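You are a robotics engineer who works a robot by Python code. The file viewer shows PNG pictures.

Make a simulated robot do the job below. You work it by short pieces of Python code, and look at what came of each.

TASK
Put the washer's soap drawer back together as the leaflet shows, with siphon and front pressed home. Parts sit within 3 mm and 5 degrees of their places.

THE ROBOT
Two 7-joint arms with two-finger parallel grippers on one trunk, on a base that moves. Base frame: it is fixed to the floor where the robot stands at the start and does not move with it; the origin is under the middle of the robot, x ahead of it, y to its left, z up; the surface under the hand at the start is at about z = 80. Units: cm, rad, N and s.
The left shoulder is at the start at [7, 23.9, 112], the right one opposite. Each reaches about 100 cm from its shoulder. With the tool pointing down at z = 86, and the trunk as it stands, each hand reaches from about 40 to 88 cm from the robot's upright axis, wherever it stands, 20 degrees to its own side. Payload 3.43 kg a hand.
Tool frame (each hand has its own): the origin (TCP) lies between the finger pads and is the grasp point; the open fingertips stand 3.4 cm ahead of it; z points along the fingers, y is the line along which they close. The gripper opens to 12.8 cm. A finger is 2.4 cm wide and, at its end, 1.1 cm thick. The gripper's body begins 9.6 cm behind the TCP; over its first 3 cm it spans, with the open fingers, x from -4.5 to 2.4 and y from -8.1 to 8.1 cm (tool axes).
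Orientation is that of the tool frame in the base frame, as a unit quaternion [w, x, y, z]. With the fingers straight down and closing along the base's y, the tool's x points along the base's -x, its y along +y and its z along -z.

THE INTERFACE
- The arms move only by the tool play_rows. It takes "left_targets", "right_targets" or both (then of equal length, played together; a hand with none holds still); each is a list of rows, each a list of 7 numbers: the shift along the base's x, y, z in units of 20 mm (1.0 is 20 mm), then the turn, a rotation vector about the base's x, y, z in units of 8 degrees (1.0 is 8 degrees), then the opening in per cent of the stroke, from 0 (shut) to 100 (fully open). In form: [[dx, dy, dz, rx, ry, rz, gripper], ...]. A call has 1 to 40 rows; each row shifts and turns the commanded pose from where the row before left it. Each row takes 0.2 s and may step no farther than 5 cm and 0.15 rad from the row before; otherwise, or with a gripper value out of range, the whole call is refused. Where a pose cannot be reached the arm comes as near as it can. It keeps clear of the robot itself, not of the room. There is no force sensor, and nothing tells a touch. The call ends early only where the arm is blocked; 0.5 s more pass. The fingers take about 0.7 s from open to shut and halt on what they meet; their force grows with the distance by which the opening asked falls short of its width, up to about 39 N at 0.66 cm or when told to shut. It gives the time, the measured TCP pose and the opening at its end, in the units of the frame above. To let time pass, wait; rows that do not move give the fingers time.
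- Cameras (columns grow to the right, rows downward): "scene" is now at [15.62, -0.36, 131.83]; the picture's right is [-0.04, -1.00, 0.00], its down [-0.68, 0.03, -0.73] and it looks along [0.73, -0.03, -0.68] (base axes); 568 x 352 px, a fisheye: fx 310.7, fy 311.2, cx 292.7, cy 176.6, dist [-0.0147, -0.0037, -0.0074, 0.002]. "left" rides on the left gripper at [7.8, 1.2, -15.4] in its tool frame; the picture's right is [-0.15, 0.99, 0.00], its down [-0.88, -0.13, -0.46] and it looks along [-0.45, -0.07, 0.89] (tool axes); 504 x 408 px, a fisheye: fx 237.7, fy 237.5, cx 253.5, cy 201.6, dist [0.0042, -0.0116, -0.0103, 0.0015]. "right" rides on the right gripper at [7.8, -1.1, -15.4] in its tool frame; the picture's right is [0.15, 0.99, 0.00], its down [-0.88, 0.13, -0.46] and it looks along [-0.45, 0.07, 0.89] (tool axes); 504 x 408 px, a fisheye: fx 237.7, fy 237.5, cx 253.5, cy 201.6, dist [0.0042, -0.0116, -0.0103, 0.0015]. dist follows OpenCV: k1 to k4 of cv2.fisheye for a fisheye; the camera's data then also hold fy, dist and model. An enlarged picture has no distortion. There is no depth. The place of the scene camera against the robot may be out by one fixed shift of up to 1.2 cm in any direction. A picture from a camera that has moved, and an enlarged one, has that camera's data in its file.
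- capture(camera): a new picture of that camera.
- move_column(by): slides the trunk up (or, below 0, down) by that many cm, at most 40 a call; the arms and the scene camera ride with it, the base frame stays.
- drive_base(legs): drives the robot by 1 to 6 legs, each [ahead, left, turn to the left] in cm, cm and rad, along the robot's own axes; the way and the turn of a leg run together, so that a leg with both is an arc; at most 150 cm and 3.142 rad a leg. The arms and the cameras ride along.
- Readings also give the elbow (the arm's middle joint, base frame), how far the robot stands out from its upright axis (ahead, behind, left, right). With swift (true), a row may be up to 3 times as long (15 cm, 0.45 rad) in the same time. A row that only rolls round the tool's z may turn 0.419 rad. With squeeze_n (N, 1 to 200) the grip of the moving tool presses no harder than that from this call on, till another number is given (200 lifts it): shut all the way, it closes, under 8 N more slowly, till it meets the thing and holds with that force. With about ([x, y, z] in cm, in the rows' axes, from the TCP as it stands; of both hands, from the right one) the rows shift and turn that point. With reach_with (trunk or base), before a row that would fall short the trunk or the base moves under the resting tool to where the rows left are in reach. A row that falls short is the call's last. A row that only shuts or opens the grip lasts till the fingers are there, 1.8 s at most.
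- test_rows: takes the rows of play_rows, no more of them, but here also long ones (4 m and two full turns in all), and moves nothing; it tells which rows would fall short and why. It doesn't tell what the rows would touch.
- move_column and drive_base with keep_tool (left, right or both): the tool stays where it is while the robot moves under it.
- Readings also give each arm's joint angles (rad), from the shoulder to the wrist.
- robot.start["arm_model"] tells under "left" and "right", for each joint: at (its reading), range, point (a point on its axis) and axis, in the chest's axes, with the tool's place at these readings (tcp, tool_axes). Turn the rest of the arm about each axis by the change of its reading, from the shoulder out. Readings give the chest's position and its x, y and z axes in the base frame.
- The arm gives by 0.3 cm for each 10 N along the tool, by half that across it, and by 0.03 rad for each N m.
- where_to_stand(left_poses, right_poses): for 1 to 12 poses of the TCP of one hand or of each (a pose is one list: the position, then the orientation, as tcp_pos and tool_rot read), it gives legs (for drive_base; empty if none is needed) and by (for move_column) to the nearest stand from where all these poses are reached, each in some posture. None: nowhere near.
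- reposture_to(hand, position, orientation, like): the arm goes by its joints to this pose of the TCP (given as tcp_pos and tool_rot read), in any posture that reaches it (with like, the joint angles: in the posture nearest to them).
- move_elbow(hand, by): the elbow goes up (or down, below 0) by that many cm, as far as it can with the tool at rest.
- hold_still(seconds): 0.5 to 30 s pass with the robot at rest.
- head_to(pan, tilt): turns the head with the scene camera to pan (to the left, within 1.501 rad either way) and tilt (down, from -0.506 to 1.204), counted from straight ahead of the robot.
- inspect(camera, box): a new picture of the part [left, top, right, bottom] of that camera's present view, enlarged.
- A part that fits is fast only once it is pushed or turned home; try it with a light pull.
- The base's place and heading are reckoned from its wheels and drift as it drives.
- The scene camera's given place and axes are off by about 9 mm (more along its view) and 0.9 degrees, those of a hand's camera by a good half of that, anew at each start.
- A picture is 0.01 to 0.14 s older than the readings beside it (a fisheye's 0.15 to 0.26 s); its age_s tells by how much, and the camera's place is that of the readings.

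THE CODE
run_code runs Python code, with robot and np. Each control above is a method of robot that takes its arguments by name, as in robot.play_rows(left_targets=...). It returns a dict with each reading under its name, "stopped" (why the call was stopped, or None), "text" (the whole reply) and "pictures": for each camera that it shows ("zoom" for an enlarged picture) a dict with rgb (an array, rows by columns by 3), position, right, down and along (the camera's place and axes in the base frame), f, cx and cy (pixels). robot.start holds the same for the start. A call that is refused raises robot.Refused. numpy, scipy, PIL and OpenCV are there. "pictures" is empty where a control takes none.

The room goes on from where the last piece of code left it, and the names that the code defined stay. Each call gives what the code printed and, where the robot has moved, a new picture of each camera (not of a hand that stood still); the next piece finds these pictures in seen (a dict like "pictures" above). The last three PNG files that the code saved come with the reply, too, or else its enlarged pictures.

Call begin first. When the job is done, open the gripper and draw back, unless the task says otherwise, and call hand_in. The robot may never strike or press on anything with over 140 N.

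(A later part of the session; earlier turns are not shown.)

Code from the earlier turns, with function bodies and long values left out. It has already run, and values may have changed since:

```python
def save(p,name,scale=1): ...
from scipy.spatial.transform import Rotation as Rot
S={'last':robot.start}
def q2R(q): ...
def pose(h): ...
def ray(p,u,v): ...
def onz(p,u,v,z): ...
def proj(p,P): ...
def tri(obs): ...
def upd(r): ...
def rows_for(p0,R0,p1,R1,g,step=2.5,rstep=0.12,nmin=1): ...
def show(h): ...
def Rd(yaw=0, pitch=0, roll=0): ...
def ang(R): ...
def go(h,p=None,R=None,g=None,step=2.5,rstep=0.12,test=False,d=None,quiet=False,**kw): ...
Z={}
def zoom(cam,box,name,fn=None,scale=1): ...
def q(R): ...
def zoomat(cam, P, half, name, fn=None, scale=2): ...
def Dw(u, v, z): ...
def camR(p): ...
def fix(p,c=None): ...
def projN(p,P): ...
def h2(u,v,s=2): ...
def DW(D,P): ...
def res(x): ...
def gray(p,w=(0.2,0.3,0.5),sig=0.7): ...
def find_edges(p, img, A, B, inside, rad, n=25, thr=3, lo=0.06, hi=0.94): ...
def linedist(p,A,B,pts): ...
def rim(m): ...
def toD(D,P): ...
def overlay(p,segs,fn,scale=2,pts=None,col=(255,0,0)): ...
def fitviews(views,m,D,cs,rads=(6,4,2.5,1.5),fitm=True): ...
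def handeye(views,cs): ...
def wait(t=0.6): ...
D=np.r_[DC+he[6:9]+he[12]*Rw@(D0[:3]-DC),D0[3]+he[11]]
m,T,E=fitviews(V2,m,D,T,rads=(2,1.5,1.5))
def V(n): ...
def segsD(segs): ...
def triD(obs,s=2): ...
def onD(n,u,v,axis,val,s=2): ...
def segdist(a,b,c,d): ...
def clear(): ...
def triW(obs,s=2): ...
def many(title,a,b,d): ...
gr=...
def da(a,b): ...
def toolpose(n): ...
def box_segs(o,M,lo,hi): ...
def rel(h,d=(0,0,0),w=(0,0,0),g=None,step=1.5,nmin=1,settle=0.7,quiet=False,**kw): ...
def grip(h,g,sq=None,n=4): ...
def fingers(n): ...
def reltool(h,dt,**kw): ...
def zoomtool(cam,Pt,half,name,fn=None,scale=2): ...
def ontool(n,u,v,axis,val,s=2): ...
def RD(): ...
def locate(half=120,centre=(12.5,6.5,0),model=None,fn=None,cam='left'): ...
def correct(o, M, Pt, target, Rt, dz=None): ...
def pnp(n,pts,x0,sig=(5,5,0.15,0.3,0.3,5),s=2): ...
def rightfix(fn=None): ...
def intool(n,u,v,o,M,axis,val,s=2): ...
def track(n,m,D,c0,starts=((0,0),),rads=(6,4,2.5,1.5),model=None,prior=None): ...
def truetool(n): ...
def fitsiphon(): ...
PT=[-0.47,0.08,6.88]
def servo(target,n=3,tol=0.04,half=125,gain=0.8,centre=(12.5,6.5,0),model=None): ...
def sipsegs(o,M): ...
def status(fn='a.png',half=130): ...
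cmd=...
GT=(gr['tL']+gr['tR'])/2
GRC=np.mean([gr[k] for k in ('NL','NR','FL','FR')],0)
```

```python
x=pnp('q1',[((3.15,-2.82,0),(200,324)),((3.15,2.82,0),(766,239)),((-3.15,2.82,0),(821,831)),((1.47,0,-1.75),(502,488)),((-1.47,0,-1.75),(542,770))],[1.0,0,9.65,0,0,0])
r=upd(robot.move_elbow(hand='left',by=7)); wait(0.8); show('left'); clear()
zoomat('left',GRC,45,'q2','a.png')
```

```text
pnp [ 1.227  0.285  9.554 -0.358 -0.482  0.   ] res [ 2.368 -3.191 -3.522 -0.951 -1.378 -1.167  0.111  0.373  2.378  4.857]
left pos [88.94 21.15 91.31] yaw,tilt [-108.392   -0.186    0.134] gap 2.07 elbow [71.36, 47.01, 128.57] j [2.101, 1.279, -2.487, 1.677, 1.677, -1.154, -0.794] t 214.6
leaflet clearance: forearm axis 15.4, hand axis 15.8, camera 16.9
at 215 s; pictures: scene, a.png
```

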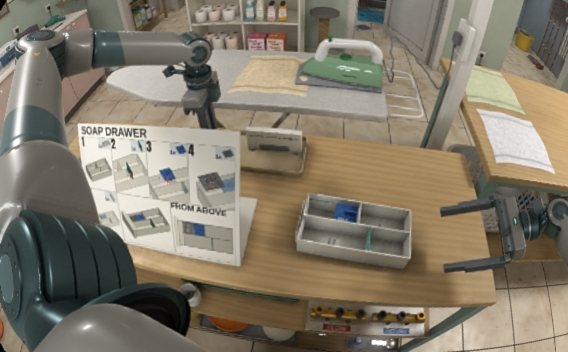

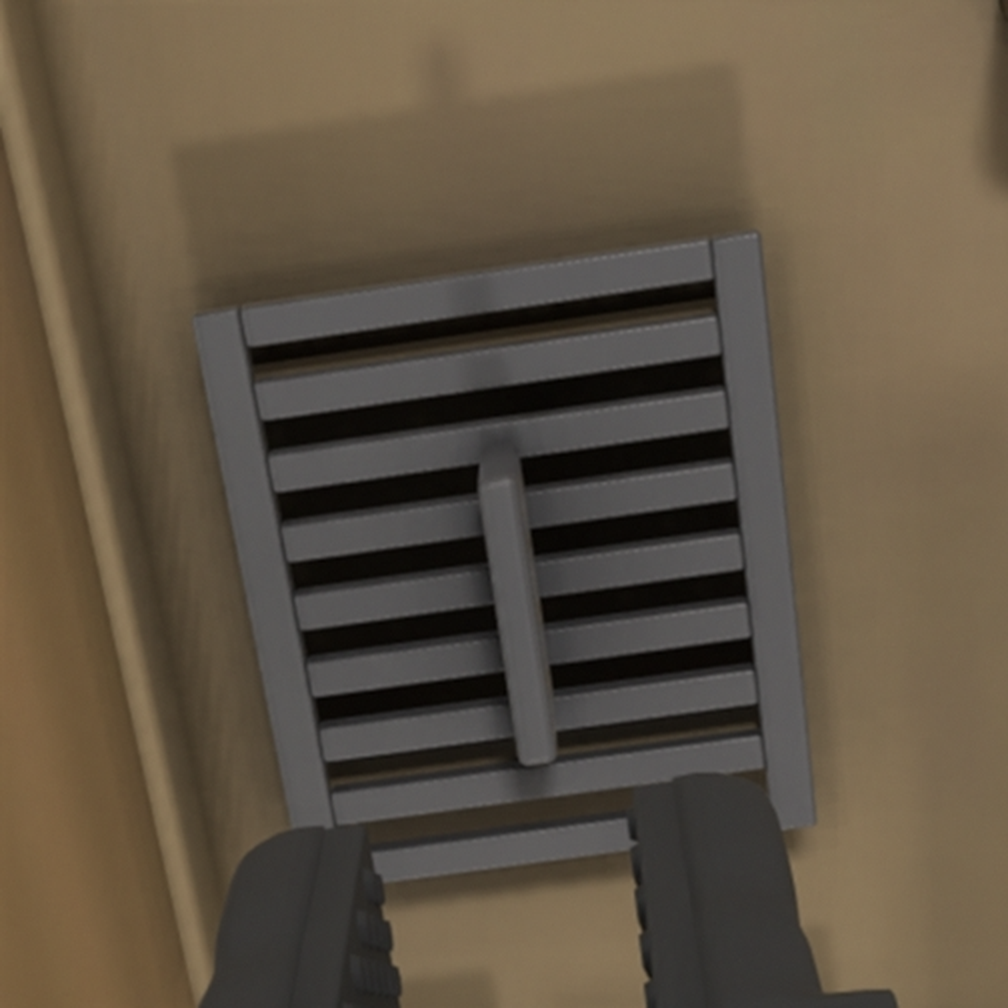

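```python
c=[ontool('q2',u,v,2,9.63) for u,v in [(194,318),(760,233),(815,825)]]; print(c,da(c[0],c[1]),da(c[2],c[1]))
GL,GWd=3.17,2.8
x=pnp('q2',[((GL,-GWd,0),(194,318)),((GL,GWd,0),(760,233)),((-GL,GWd,0),(815,825)),((1.45,0,-1.65),(497,482)),((-1.45,0,-1.65),(536,765))],[1.2,0.2,9.63,0,0,0])
rel('left',pose('left')[1].apply([x[0],x[1]-0.07,x[2]-3.58-0.9]),[0,0,-x[5]],g=12); clear()
zoomtool('left',[0.3,0,3.5],50,'q3','a.png')
```

```text
[array([ 4.411, -2.617,  9.63 ]), array([4.418, 3.09 , 9.63 ]), array([-1.907,  3.068,  9.63 ])] (5.708, 89.93) (6.325, 0.2)
pnp [ 1.293  0.239  9.511 -0.255 -0.041 -0.079] res [ 2.867 -3.682 -5.039 -2.244 -1.256  1.929  0.064  2.627  3.381  1.468]
left pos [89.62 22.29 86.47] yaw,tilt [-108.392   -0.16    -0.026] gap 1.57 elbow [71.46, 47.54, 124.57] j [1.817, 1.314, -2.246, 1.623, 1.609, -1.129, -0.826] t 216.8
leaflet clearance: forearm axis 11.6, hand axis 16.1, camera 17.5
at 217 s; pictures: scene, left, a.png
```

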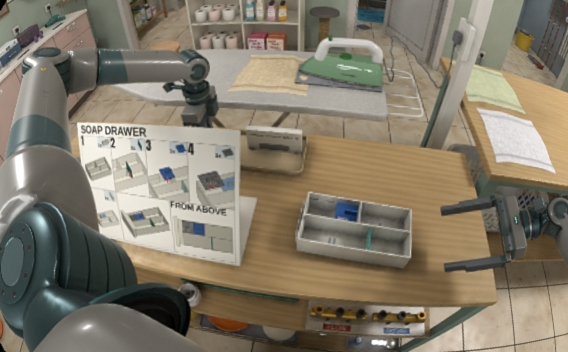

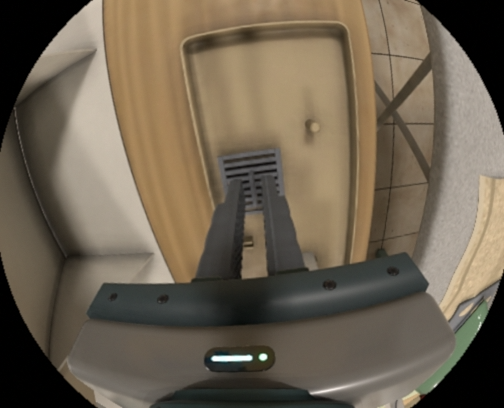

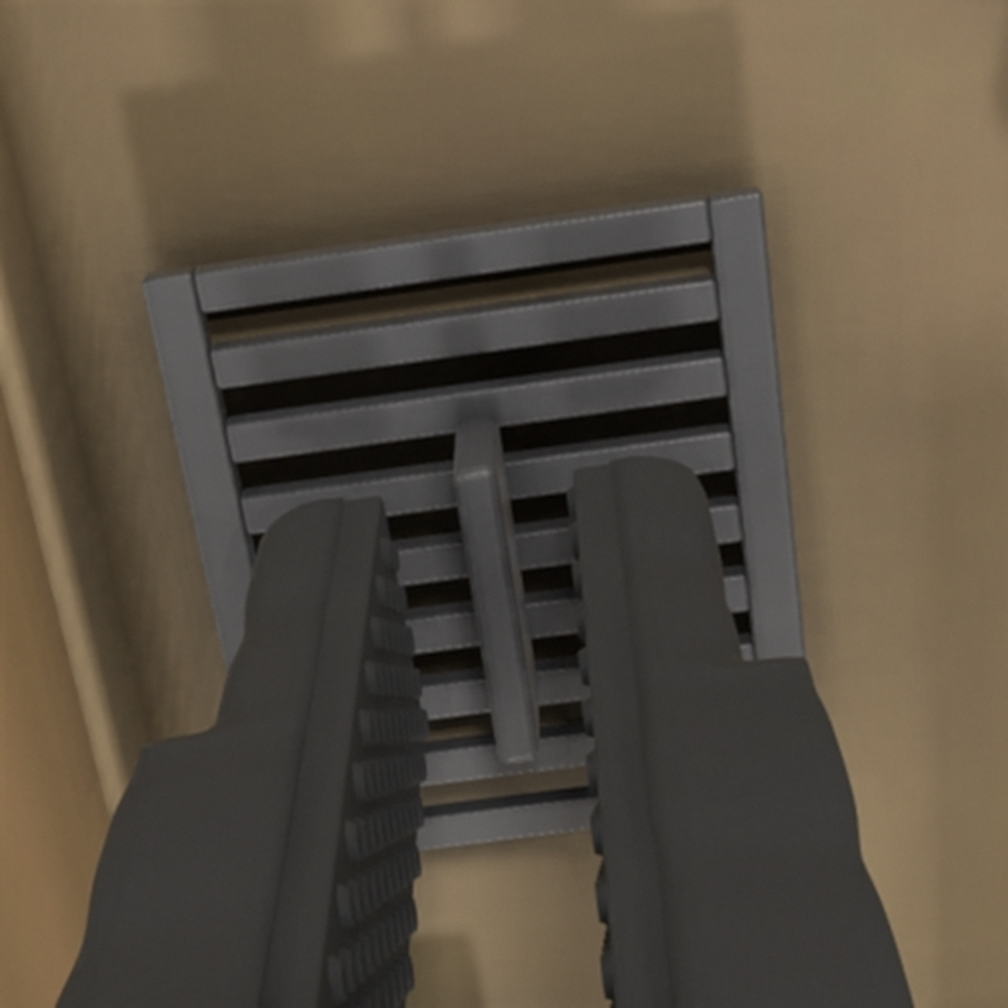

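```python
zt=toolpose('q3')[0][2]-81.68; print(zt)
c=[ontool('q3',u,v,2,zt) for u,v in [(145,283),(761,193),(500,840)]]; print(c,da(c[0],c[1]), c[0][0]/2+c[1][0]/2-c[2][0])
tb=[ontool('q3',u,v,2,zt-1.68) for u,v in [(474,473),(517,763)]]; print(tb)
cx=(c[0][0]/2+c[1][0]/2+c[2][0])/2; cy=(c[0][1]+c[1][1])/2; print(cx,cy)
rel('left',pose('left')[1].apply([cx,cy-0.07,zt-3.65]),step=0.4)
zoomtool('left',[0.3,0,3.5],50,'q4','b.png')
grip('left',0); clear()
zoomtool('left',[0.3,0,3.5],50,'q5','a.png')
```

```text
4.725419784459405
[array([ 3.055, -2.781,  4.725]), array([3.079, 2.912, 4.725]), array([-3.258, -0.384,  4.725])] (5.693, 89.76) 6.325256072731586
[array([1.41 , 0.056, 3.045]), array([-1.504,  0.029,  3.045])]
-0.09574467052781888 0.06505811988453791
left pos [89.53 22.41 85.45] yaw,tilt [-108.392   -0.16    -0.026] gap 1.57 elbow [71.66, 47.79, 123.14] j [1.763, 1.319, -2.19, 1.621, 1.595, -1.134, -0.824] t 218.6
left pos [89.5  22.31 85.41] yaw,tilt [-108.392   -0.16    -0.026] gap 0.28 elbow [71.66, 47.79, 123.14] j [1.761, 1.319, -2.19, 1.618, 1.597, -1.133, -0.826] t 220.5
leaflet clearance: forearm axis 10.5, hand axis 16.0, camera 17.6
at 221 s; pictures: scene, left, b.png, a.png
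```

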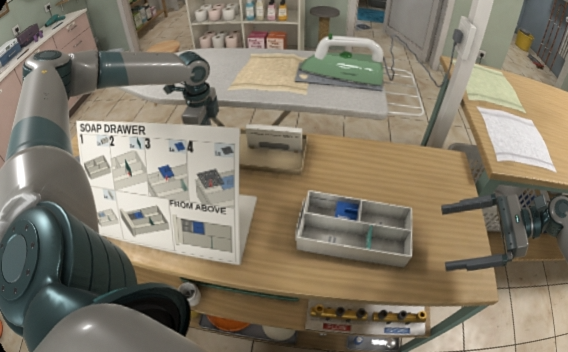

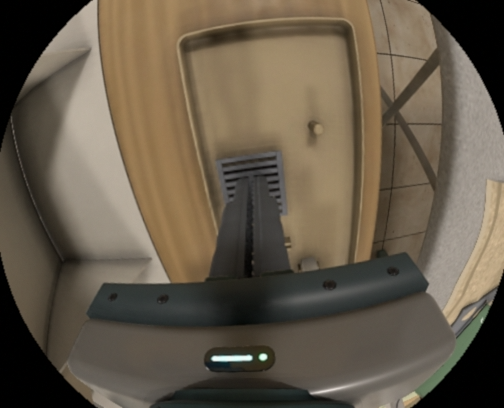

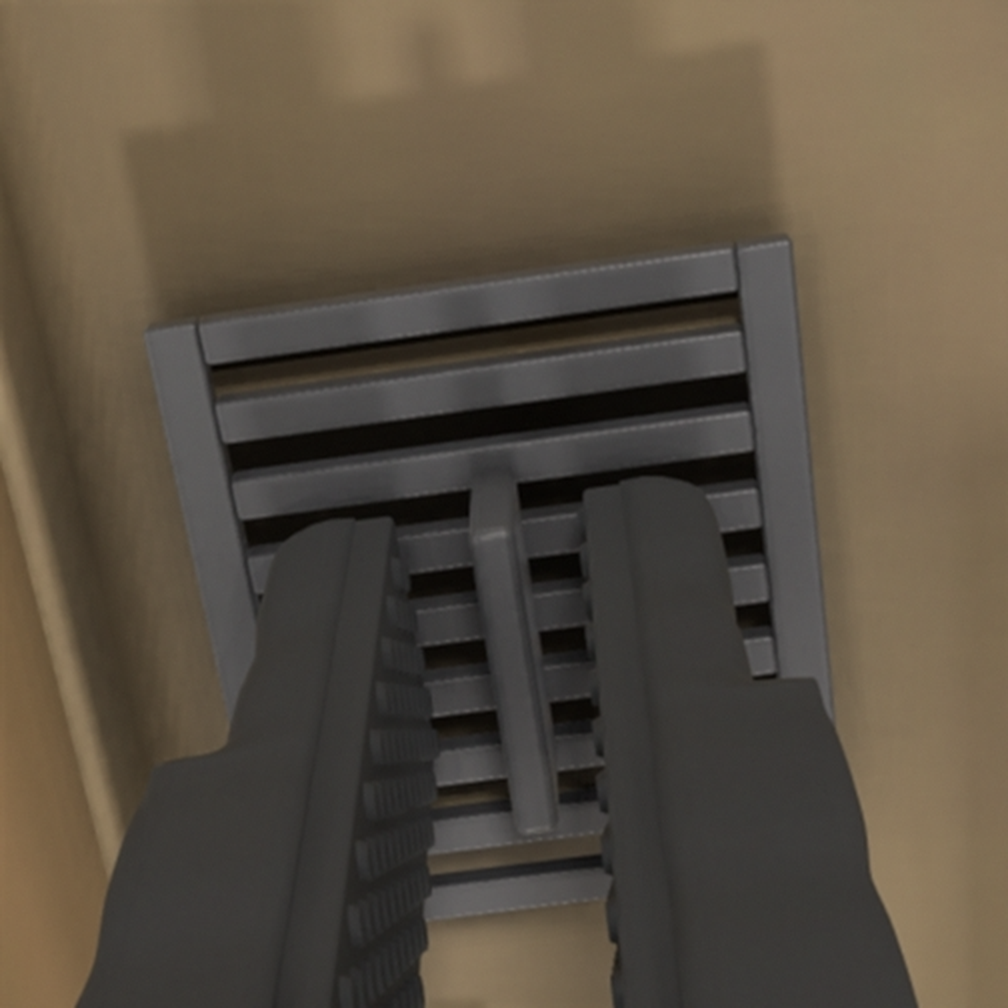

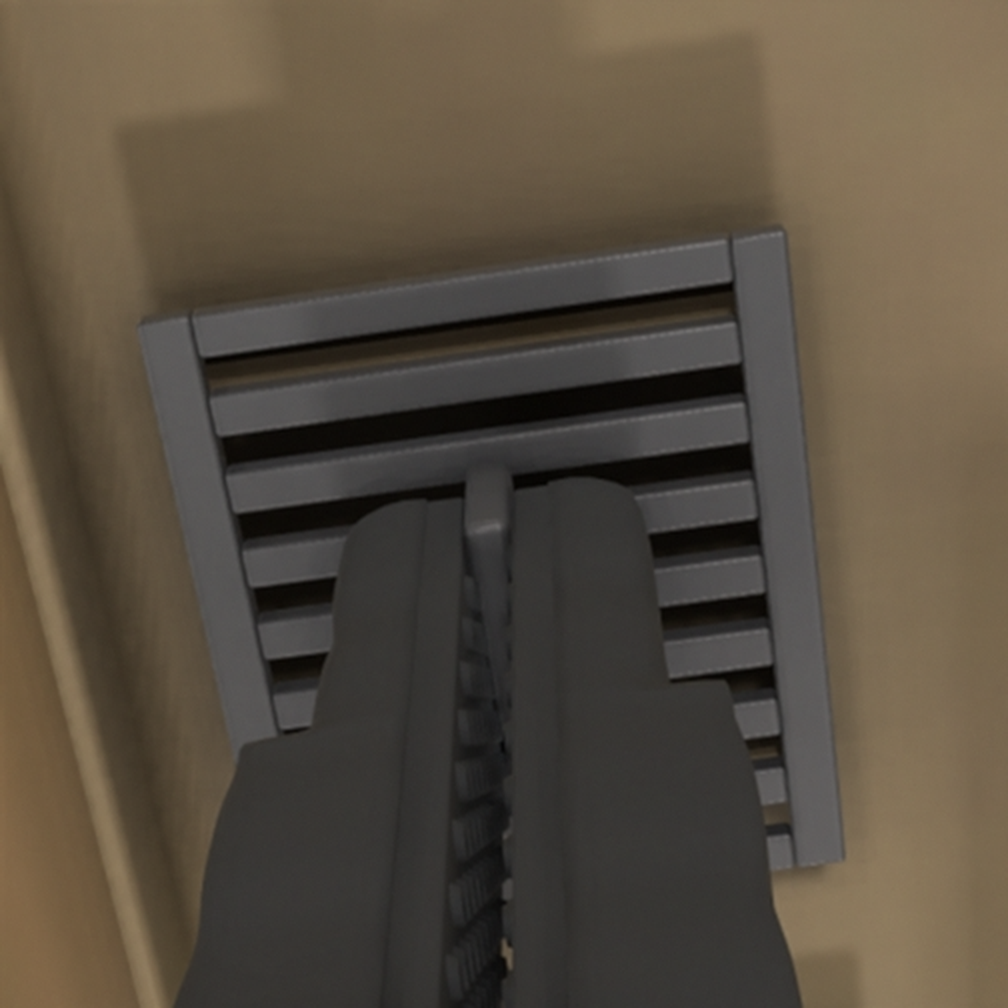

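```python
zt=toolpose('q5')[0][2]-81.68; print(zt)
rel('left',[0,0,2],step=0.5,settle=0,quiet=True); rel('left',[0,0,14],step=2,settle=0); clear()
go('left',[82,-2,103],Rd(-110),quiet=True); clear()
P=DW(D,(3.6,9.77,11))[0]
go('left',[68,-8,100],Rd(-112.85),quiet=True); clear()
go('left',P,Rd(-112.85)); wait(0.8); clear()
o2,M2=locate(115,centre=(8,6.5,0),fn='b.png')
zoomtool('left',[0.3,0,3.5],50,'q6','a.png')
zoomat('right',o2+M2@[0,0,3.5],42,'rq1','c.png'); T['rq1']=rightfix()
```

```text
3.744740385419348
left pos [ 89.56  22.33 101.58] yaw,tilt [-108.392   -0.227   -0.119] gap 0.28 elbow [70.05, 50.28, 126.3] j [2.005, 1.388, -2.028, 1.681, 1.641, -1.536, -0.831] t 223.7
leaflet clearance: forearm axis 20.0, hand axis 16.0, camera 20.8
leaflet clearance: forearm axis 24.5, hand axis 19.1, camera 22.1
leaflet clearance: forearm axis 22.3, hand axis 20.6, camera 16.4
left pos [63.46 -3.22 96.36] yaw,tilt [-113.001   -0.126   -0.191] gap 0.28 elbow [75.76, 26.6, 130.61] j [1.824, 0.808, -2.025, 2.131, 1.578, -1.255, 0.096] t 230.5
leaflet clearance: forearm axis 18.3, hand axis 16.6, camera 10.0
L38 inliers 155 true tcp [63.538 -3.139 96.359] ang [-112.799   -0.25    -0.165]  minus reading [-0.064  0.004 -0.076]
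R39 238 [ 0.417 -0.368  0.431] [ 0.058 -0.55  -0.952]
at 231 s; pictures: scene, left, b.png, a.png, c.png
```

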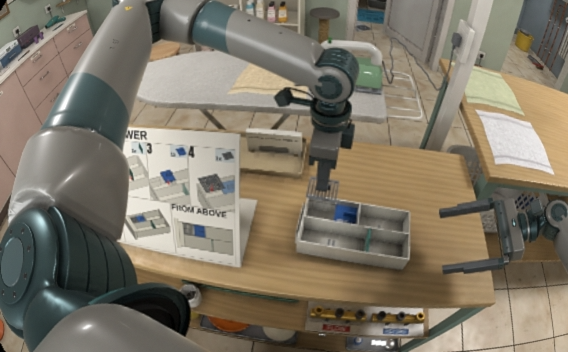

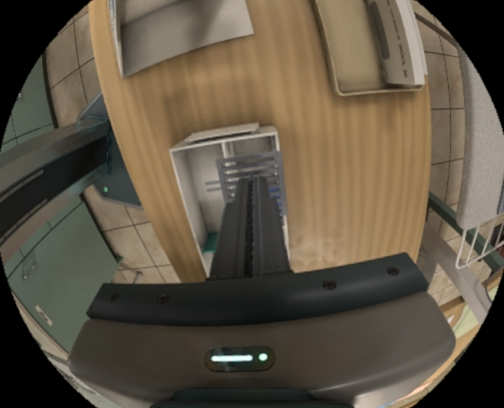

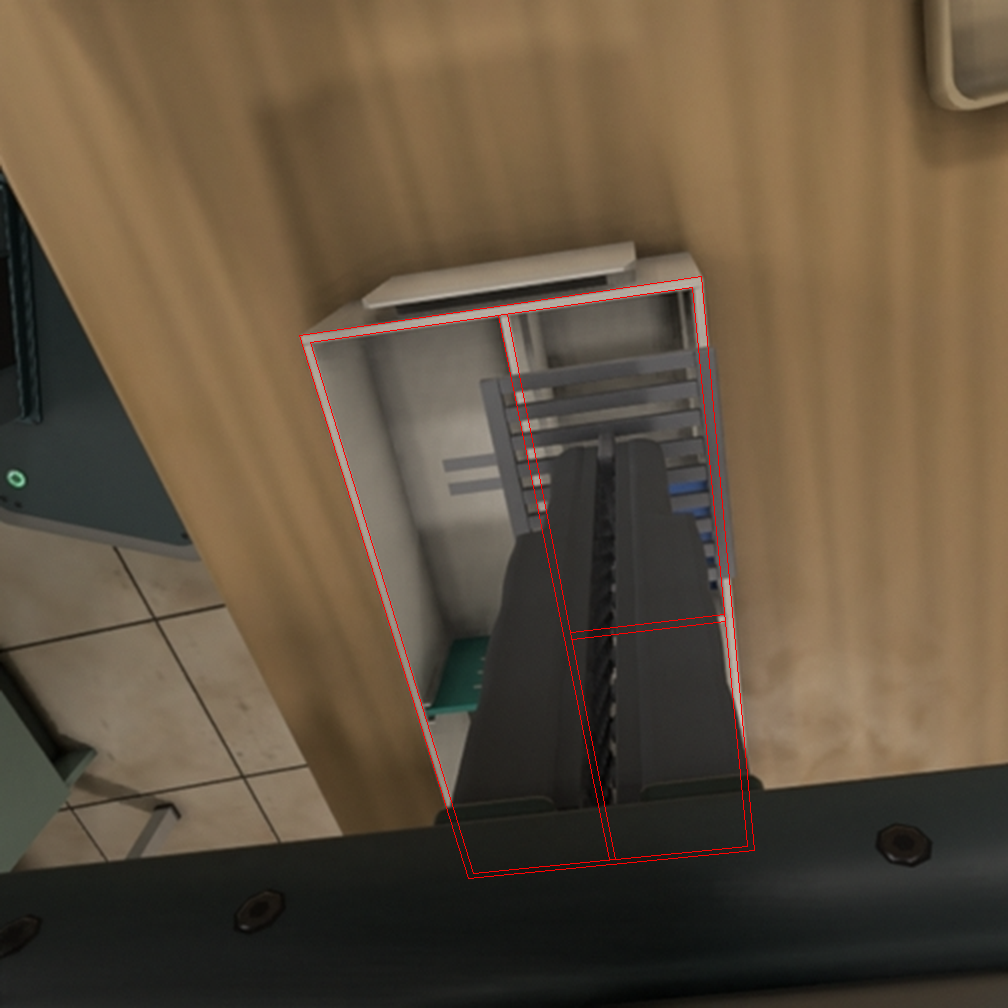

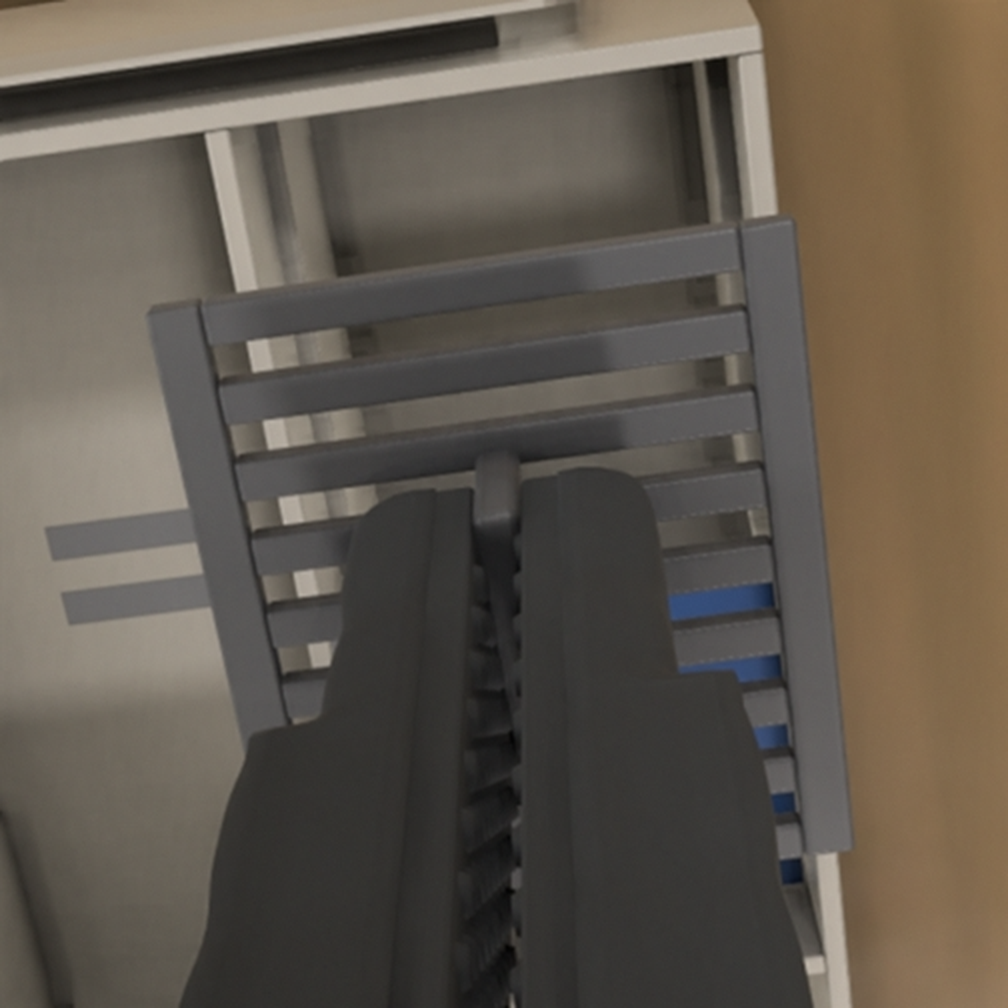

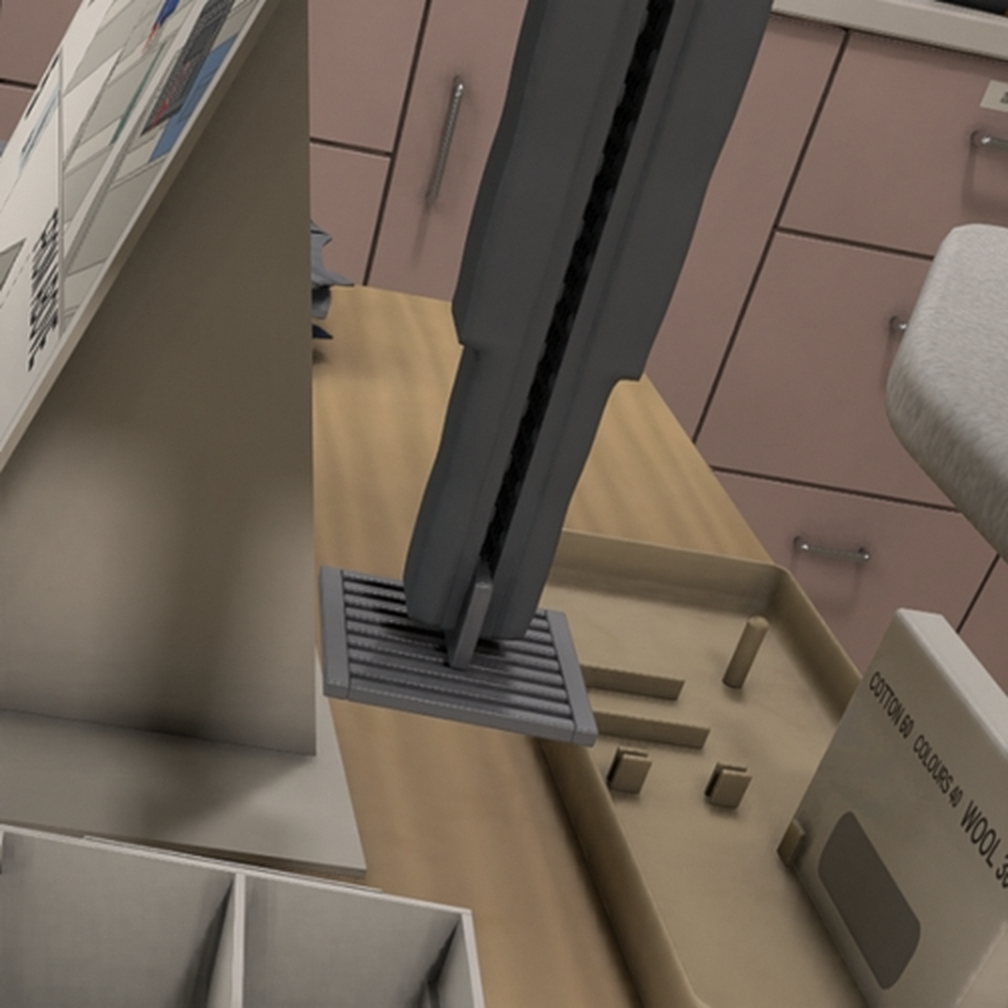

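```python
sc=robot.capture(camera='scene')['pictures']['scene']; print('leaflet corner',onz(sc,240,132,106))
zoom('scene',[220,70,360,210],'sc2','c.png',1.5)
c=[ontool('q6',u,v,2,3.72) for u,v in [(149,314),(794,220),(851,850)]]; print(c,da(c[0],c[1]),da(c[2],c[1]))
print([intool('rq1',u,v,o2,M2,0,-3.15) for u,v in [(325,683),(597,733),(325,694),(594,746)]],[intool('rq1',u,v,o2,M2,0,3.17) for u,v in [(321,567),(565,612)]])
for (a,b) in [((149,314),(321,567)),((794,220),(565,612)),((851,850),(597,733))]:
    p=Z['q6']; T['q6']=T[S['n']]; X,e=tri([(V('q6'),)+h2(*a),(V('rq1'),)+h2(*b)]); print(M2.T@(X-o2),e)
```

```text
leaflet corner [ 69.043  12.165 106.   ]
[array([ 3.071, -2.783,  3.72 ]), array([3.097, 2.92 , 3.72 ]), array([-3.257,  2.919,  3.72 ])] (5.704, 89.74) (6.354, 0.01)
[array([-3.15 , -2.824,  3.978]), array([-3.15 ,  2.985,  3.948]), array([-3.15 , -2.768,  4.172]), array([-3.15 ,  3.026,  4.19 ])] [array([ 3.17 , -2.812,  3.965]), array([3.17 , 2.974, 3.92 ])]
[ 3.016 -2.826  3.919] [0.001, 0.001]
[3.051 2.94  3.885] [0.006, 0.006]
[-3.35   2.93   3.877] [0.001, 0.001]
at 231 s; pictures: c.png
```

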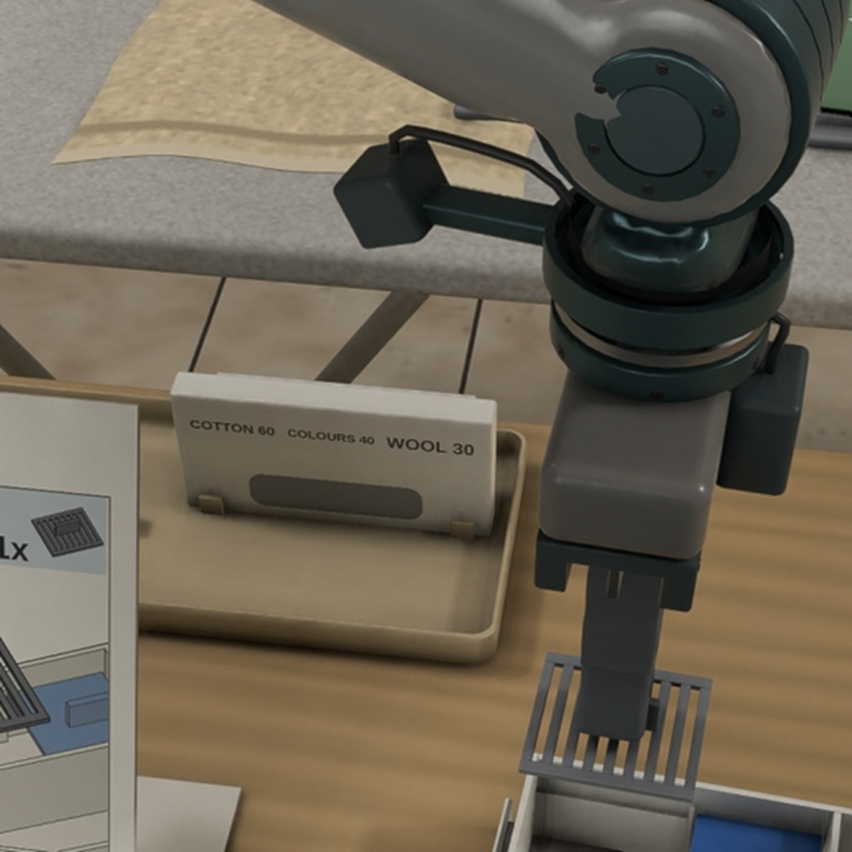

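```python
PT=[-0.085,0.068,3.98]; RS=Rot.from_rotvec([0,0,-0.1],degrees=True); RT=Rd(np.degrees(D[3])-90)*RS.inv()
d,w=correct(o2,M2,PT,(3.6,9.77,2.0),RT); rel('left',d,w); clear()
o,M=servo((3.6,9.77,0.5),n=4,half=125,centre=(7,6.5,0)); clear()
zoomtool('left',[0.3,0,3.5],55,'q7','a.png')
zoomat('right',DW(D,(4,9.8,0))[0],42,'rq2','b.png')
zoomat('scene',DW(D,(4,9.8,0))[0],35,'sc1','c.png',1.6)
```

```text
now [3.575 9.827 6.881] shift [-0.066  0.019 -4.881] turn [-0.294 -0.055 -0.147]
left pos [63.54 -3.14 91.38] yaw,tilt [-113.001    0.126    0.191] gap 0.28 elbow [75.88, 25.85, 127.69] j [1.728, 0.798, -2.051, 2.115, 1.463, -1.199, 0.127] t 233.3
leaflet clearance: forearm axis 14.3, hand axis 16.4, camera 7.7
L40 inliers 141 true tcp [63.499 -3.143 91.336] ang [-112.856    0.043    0.183]  minus reading [0.005 0.01  0.052]
  at [3.613 9.817 1.859] err [-0.038  0.03  -1.359] turn [ 0.111  0.152 -0.089]
L41 inliers 134 true tcp [63.395 -3.107 90.252] ang [-112.88     0.039    0.229]  minus reading [ 0.023 -0.055  0.029]
  at [3.621 9.71  0.775] err [ 0.063 -0.004 -0.275] turn [ 0.125  0.196 -0.065]
L42 inliers 143 true tcp [63.376 -3.104 90.056] ang [-112.883   -0.002    0.212]  minus reading [-0.131 -0.059 -0.003]
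  at [3.622 9.69  0.578] err [ 0.083 -0.011 -0.078] turn [ 0.081  0.196 -0.062]
L43 inliers 142 true tcp [63.385 -3.101 90.068] ang [-112.887   -0.       0.216]  minus reading [-0.134 -0.055 -0.001]
  at [3.616 9.697 0.591] err [ 0.073 -0.014 -0.091] turn [ 0.084  0.199 -0.059]
L44 inliers 142 true tcp [63.487 -3.063 89.985] ang [-112.875   -0.046    0.205]  minus reading [ 0.009 -0.09  -0.039]
  at [3.538 9.776 0.507] err [-0.029 -0.055 -0.007] turn [ 0.038  0.207 -0.071]
leaflet clearance: forearm axis 13.3, hand axis 16.4, camera 7.7
at 238 s; pictures: scene, left, a.png, b.png, c.png
```

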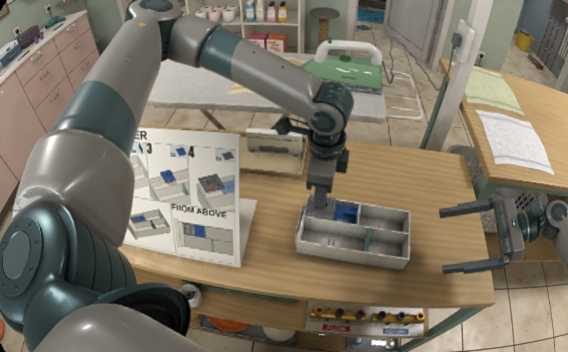

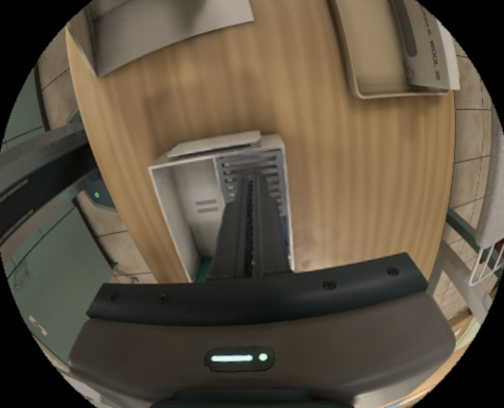

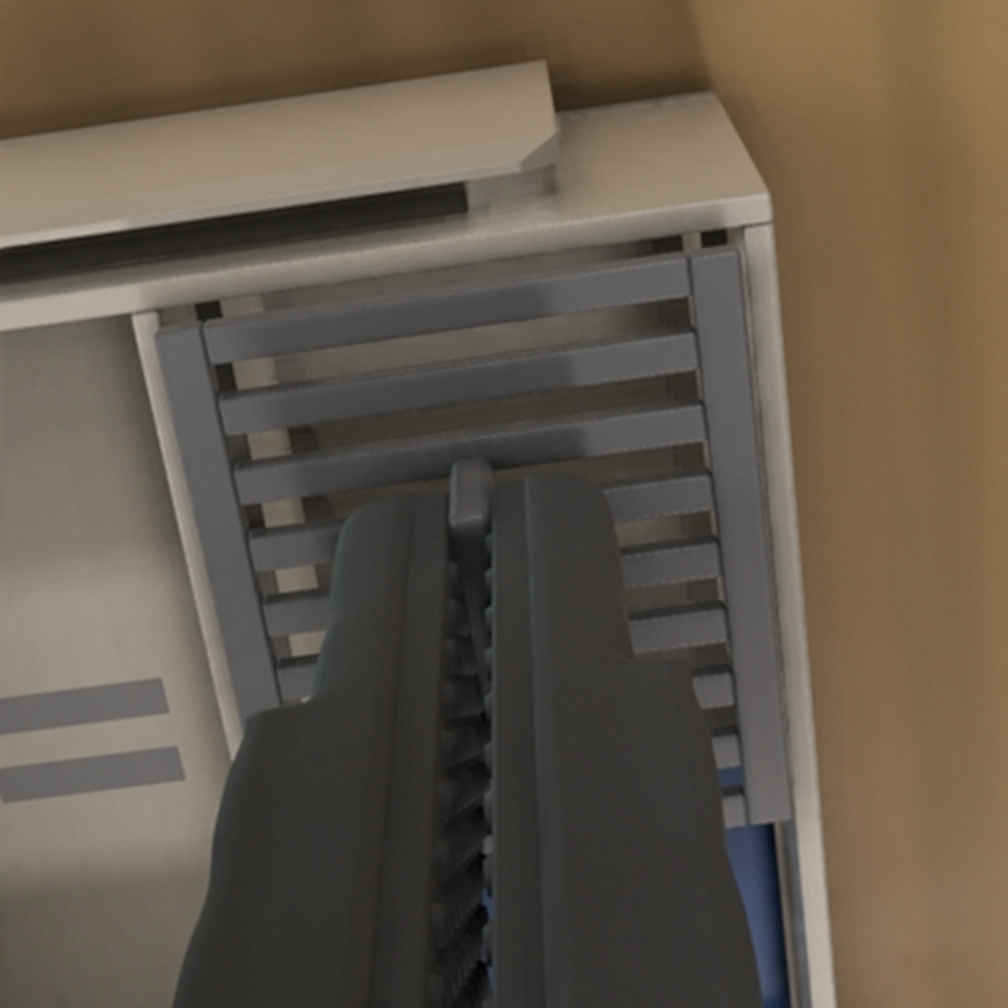

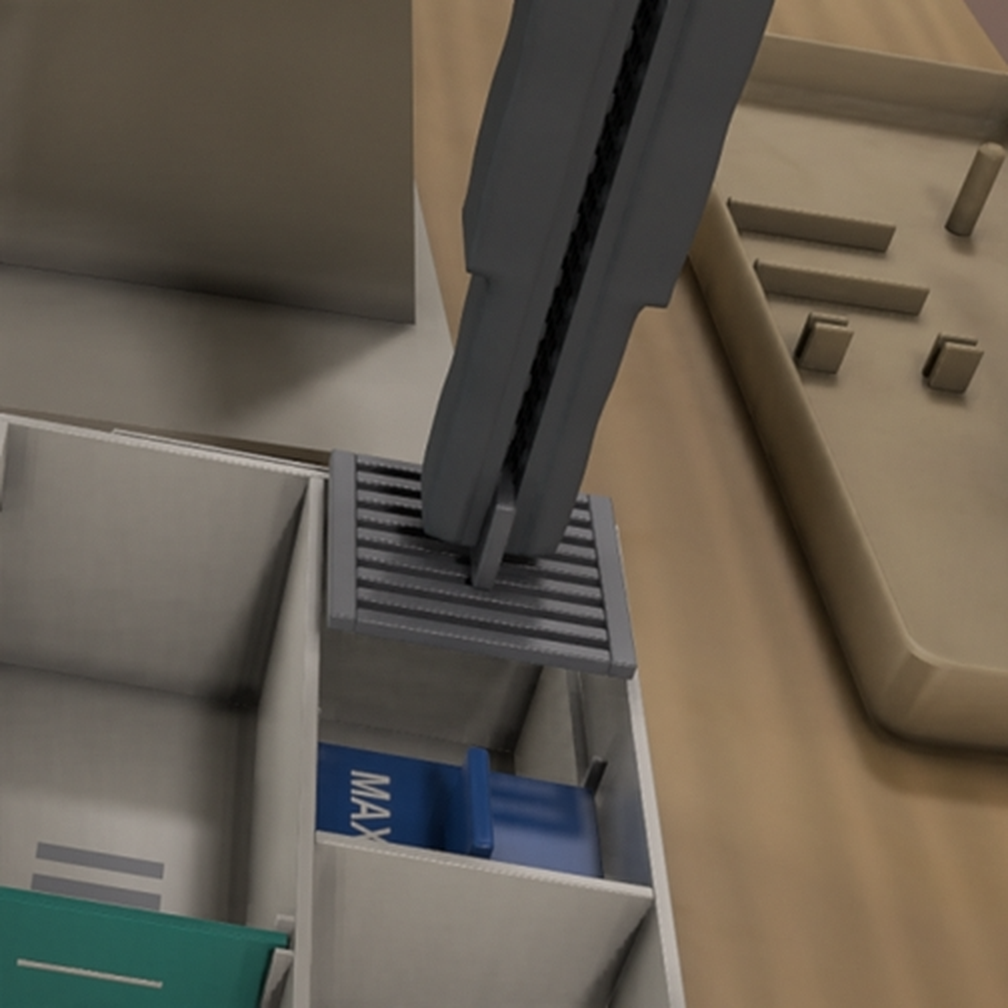

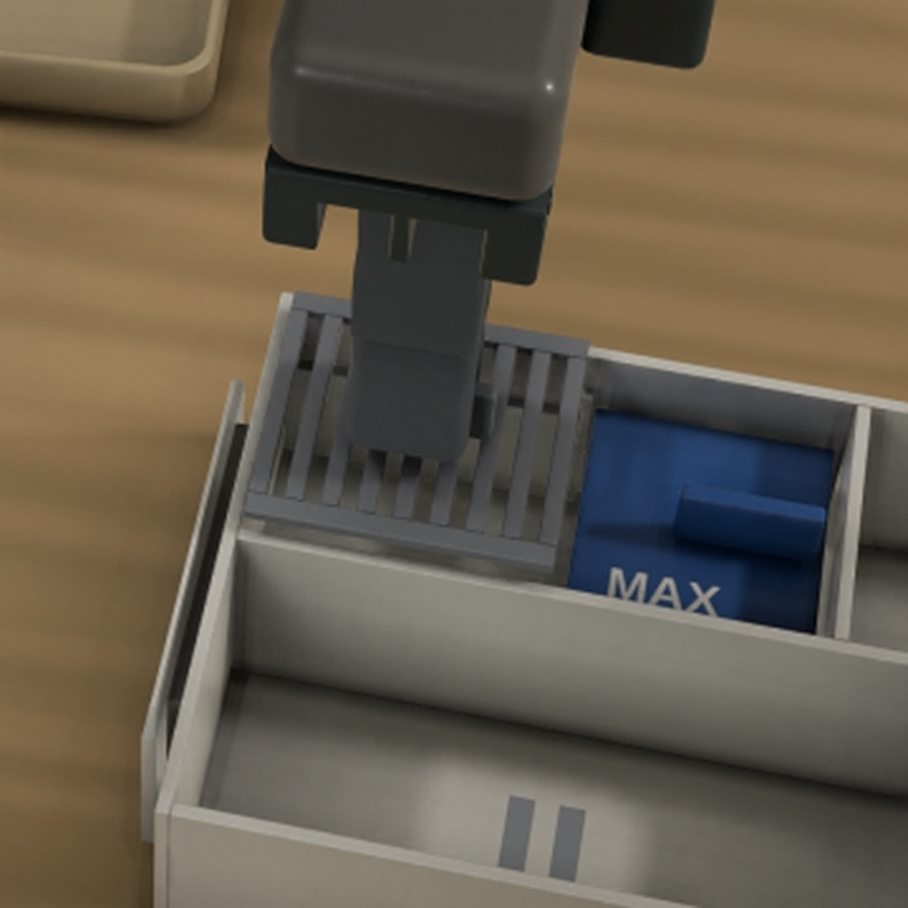

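```python
rel('left',RD()@[0.04,0,-1.1],step=0.15)
o,M=locate(125,centre=(7,6.5,0)); print(toD(D,o+M@np.array(PT)))
zoomtool('left',[0.3,0,3.5],55,'q7','a.png')
zoomat('scene',DW(D,(4,9.8,0))[0],35,'sc1','c.png',1.6)
```

```text
left pos [63.65 -3.2  88.93] yaw,tilt [-113.001    0.063    0.096] gap 0.28 elbow [75.99, 25.47, 126.39] j [1.695, 0.785, -2.079, 2.094, 1.424, -1.162, 0.131] t 241.1
L45 inliers 155 true tcp [63.524 -3.125 88.825] ang [-112.784    0.127    0.11 ]  minus reading [-0.004  0.051  0.088]
[ 3.593  9.827 -0.652]
at 241 s; pictures: scene, left, a.png, c.png
```

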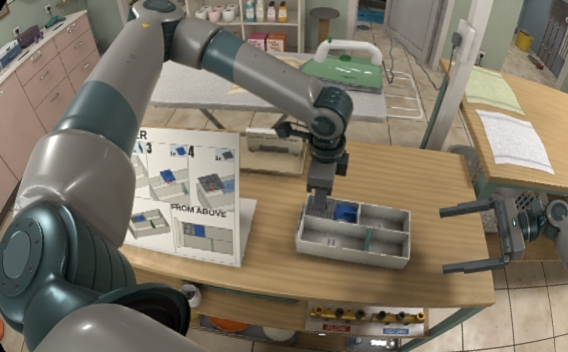

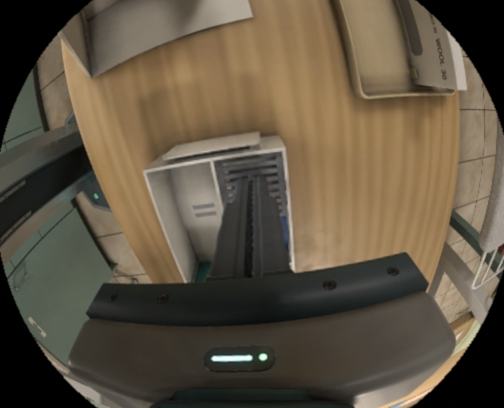

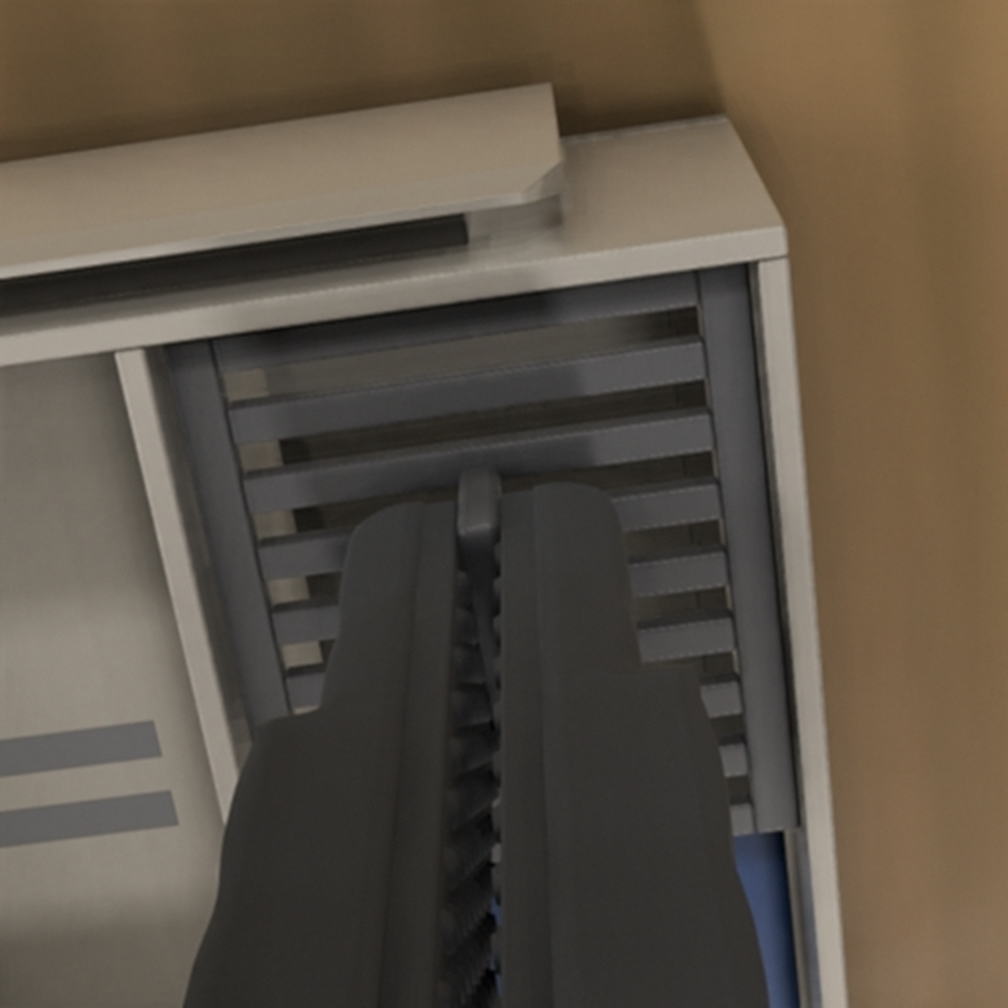

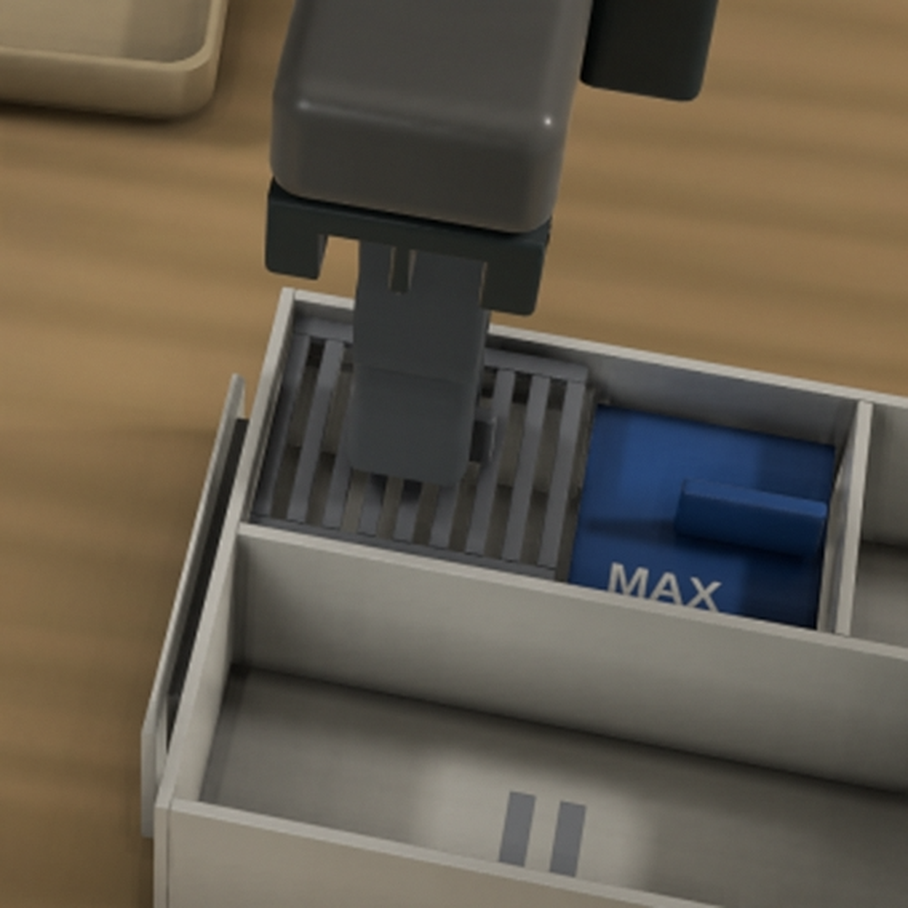

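```python
rel('left',RD()@[-0.09,-0.05,0])
o,M=locate(125,centre=(7,6.5,0)); print(toD(D,o+M@np.array(PT)))
for dz in (0.55,0.35,0.3):
    rel('left',[0,0,-dz],step=0.15,quiet=True)
    o,M=locate(125,centre=(7,6.5,0)); print(toD(D,o+M@np.array(PT)))
zoomtool('left',[0.3,0,3.5],55,'q7','a.png')
zoomat('scene',DW(D,(4,9.8,0))[0],35,'sc1','c.png',1.6)
```

```text
left pos [63.55 -3.11 88.9 ] yaw,tilt [-113.001    0.063    0.096] gap 0.28 elbow [75.97, 25.56, 126.33] j [1.696, 0.787, -2.079, 2.096, 1.424, -1.162, 0.131] t 242.1
L46 inliers 156 true tcp [63.515 -3.031 88.853] ang [-112.788    0.077    0.155]  minus reading [-0.078  0.07   0.002]
[ 3.506  9.786 -0.625]
L47 inliers 152 true tcp [63.556 -3.075 88.3  ] ang [-112.855    0.039    0.124]  minus reading [-0.024 -0.069 -0.098]
[ 3.528  9.839 -1.177]
L48 inliers 156 true tcp [63.506 -2.992 87.996] ang [-112.985    0.075    0.133]  minus reading [ 0.103 -0.053 -0.014]
[ 3.474  9.761 -1.481]
L49 inliers 150 true tcp [63.498 -3.038 87.745] ang [-112.965   -0.02     0.099]  minus reading [-0.107 -0.052 -0.094]
[ 3.513  9.769 -1.732]
at 247 s; pictures: scene, left, a.png, c.png
```

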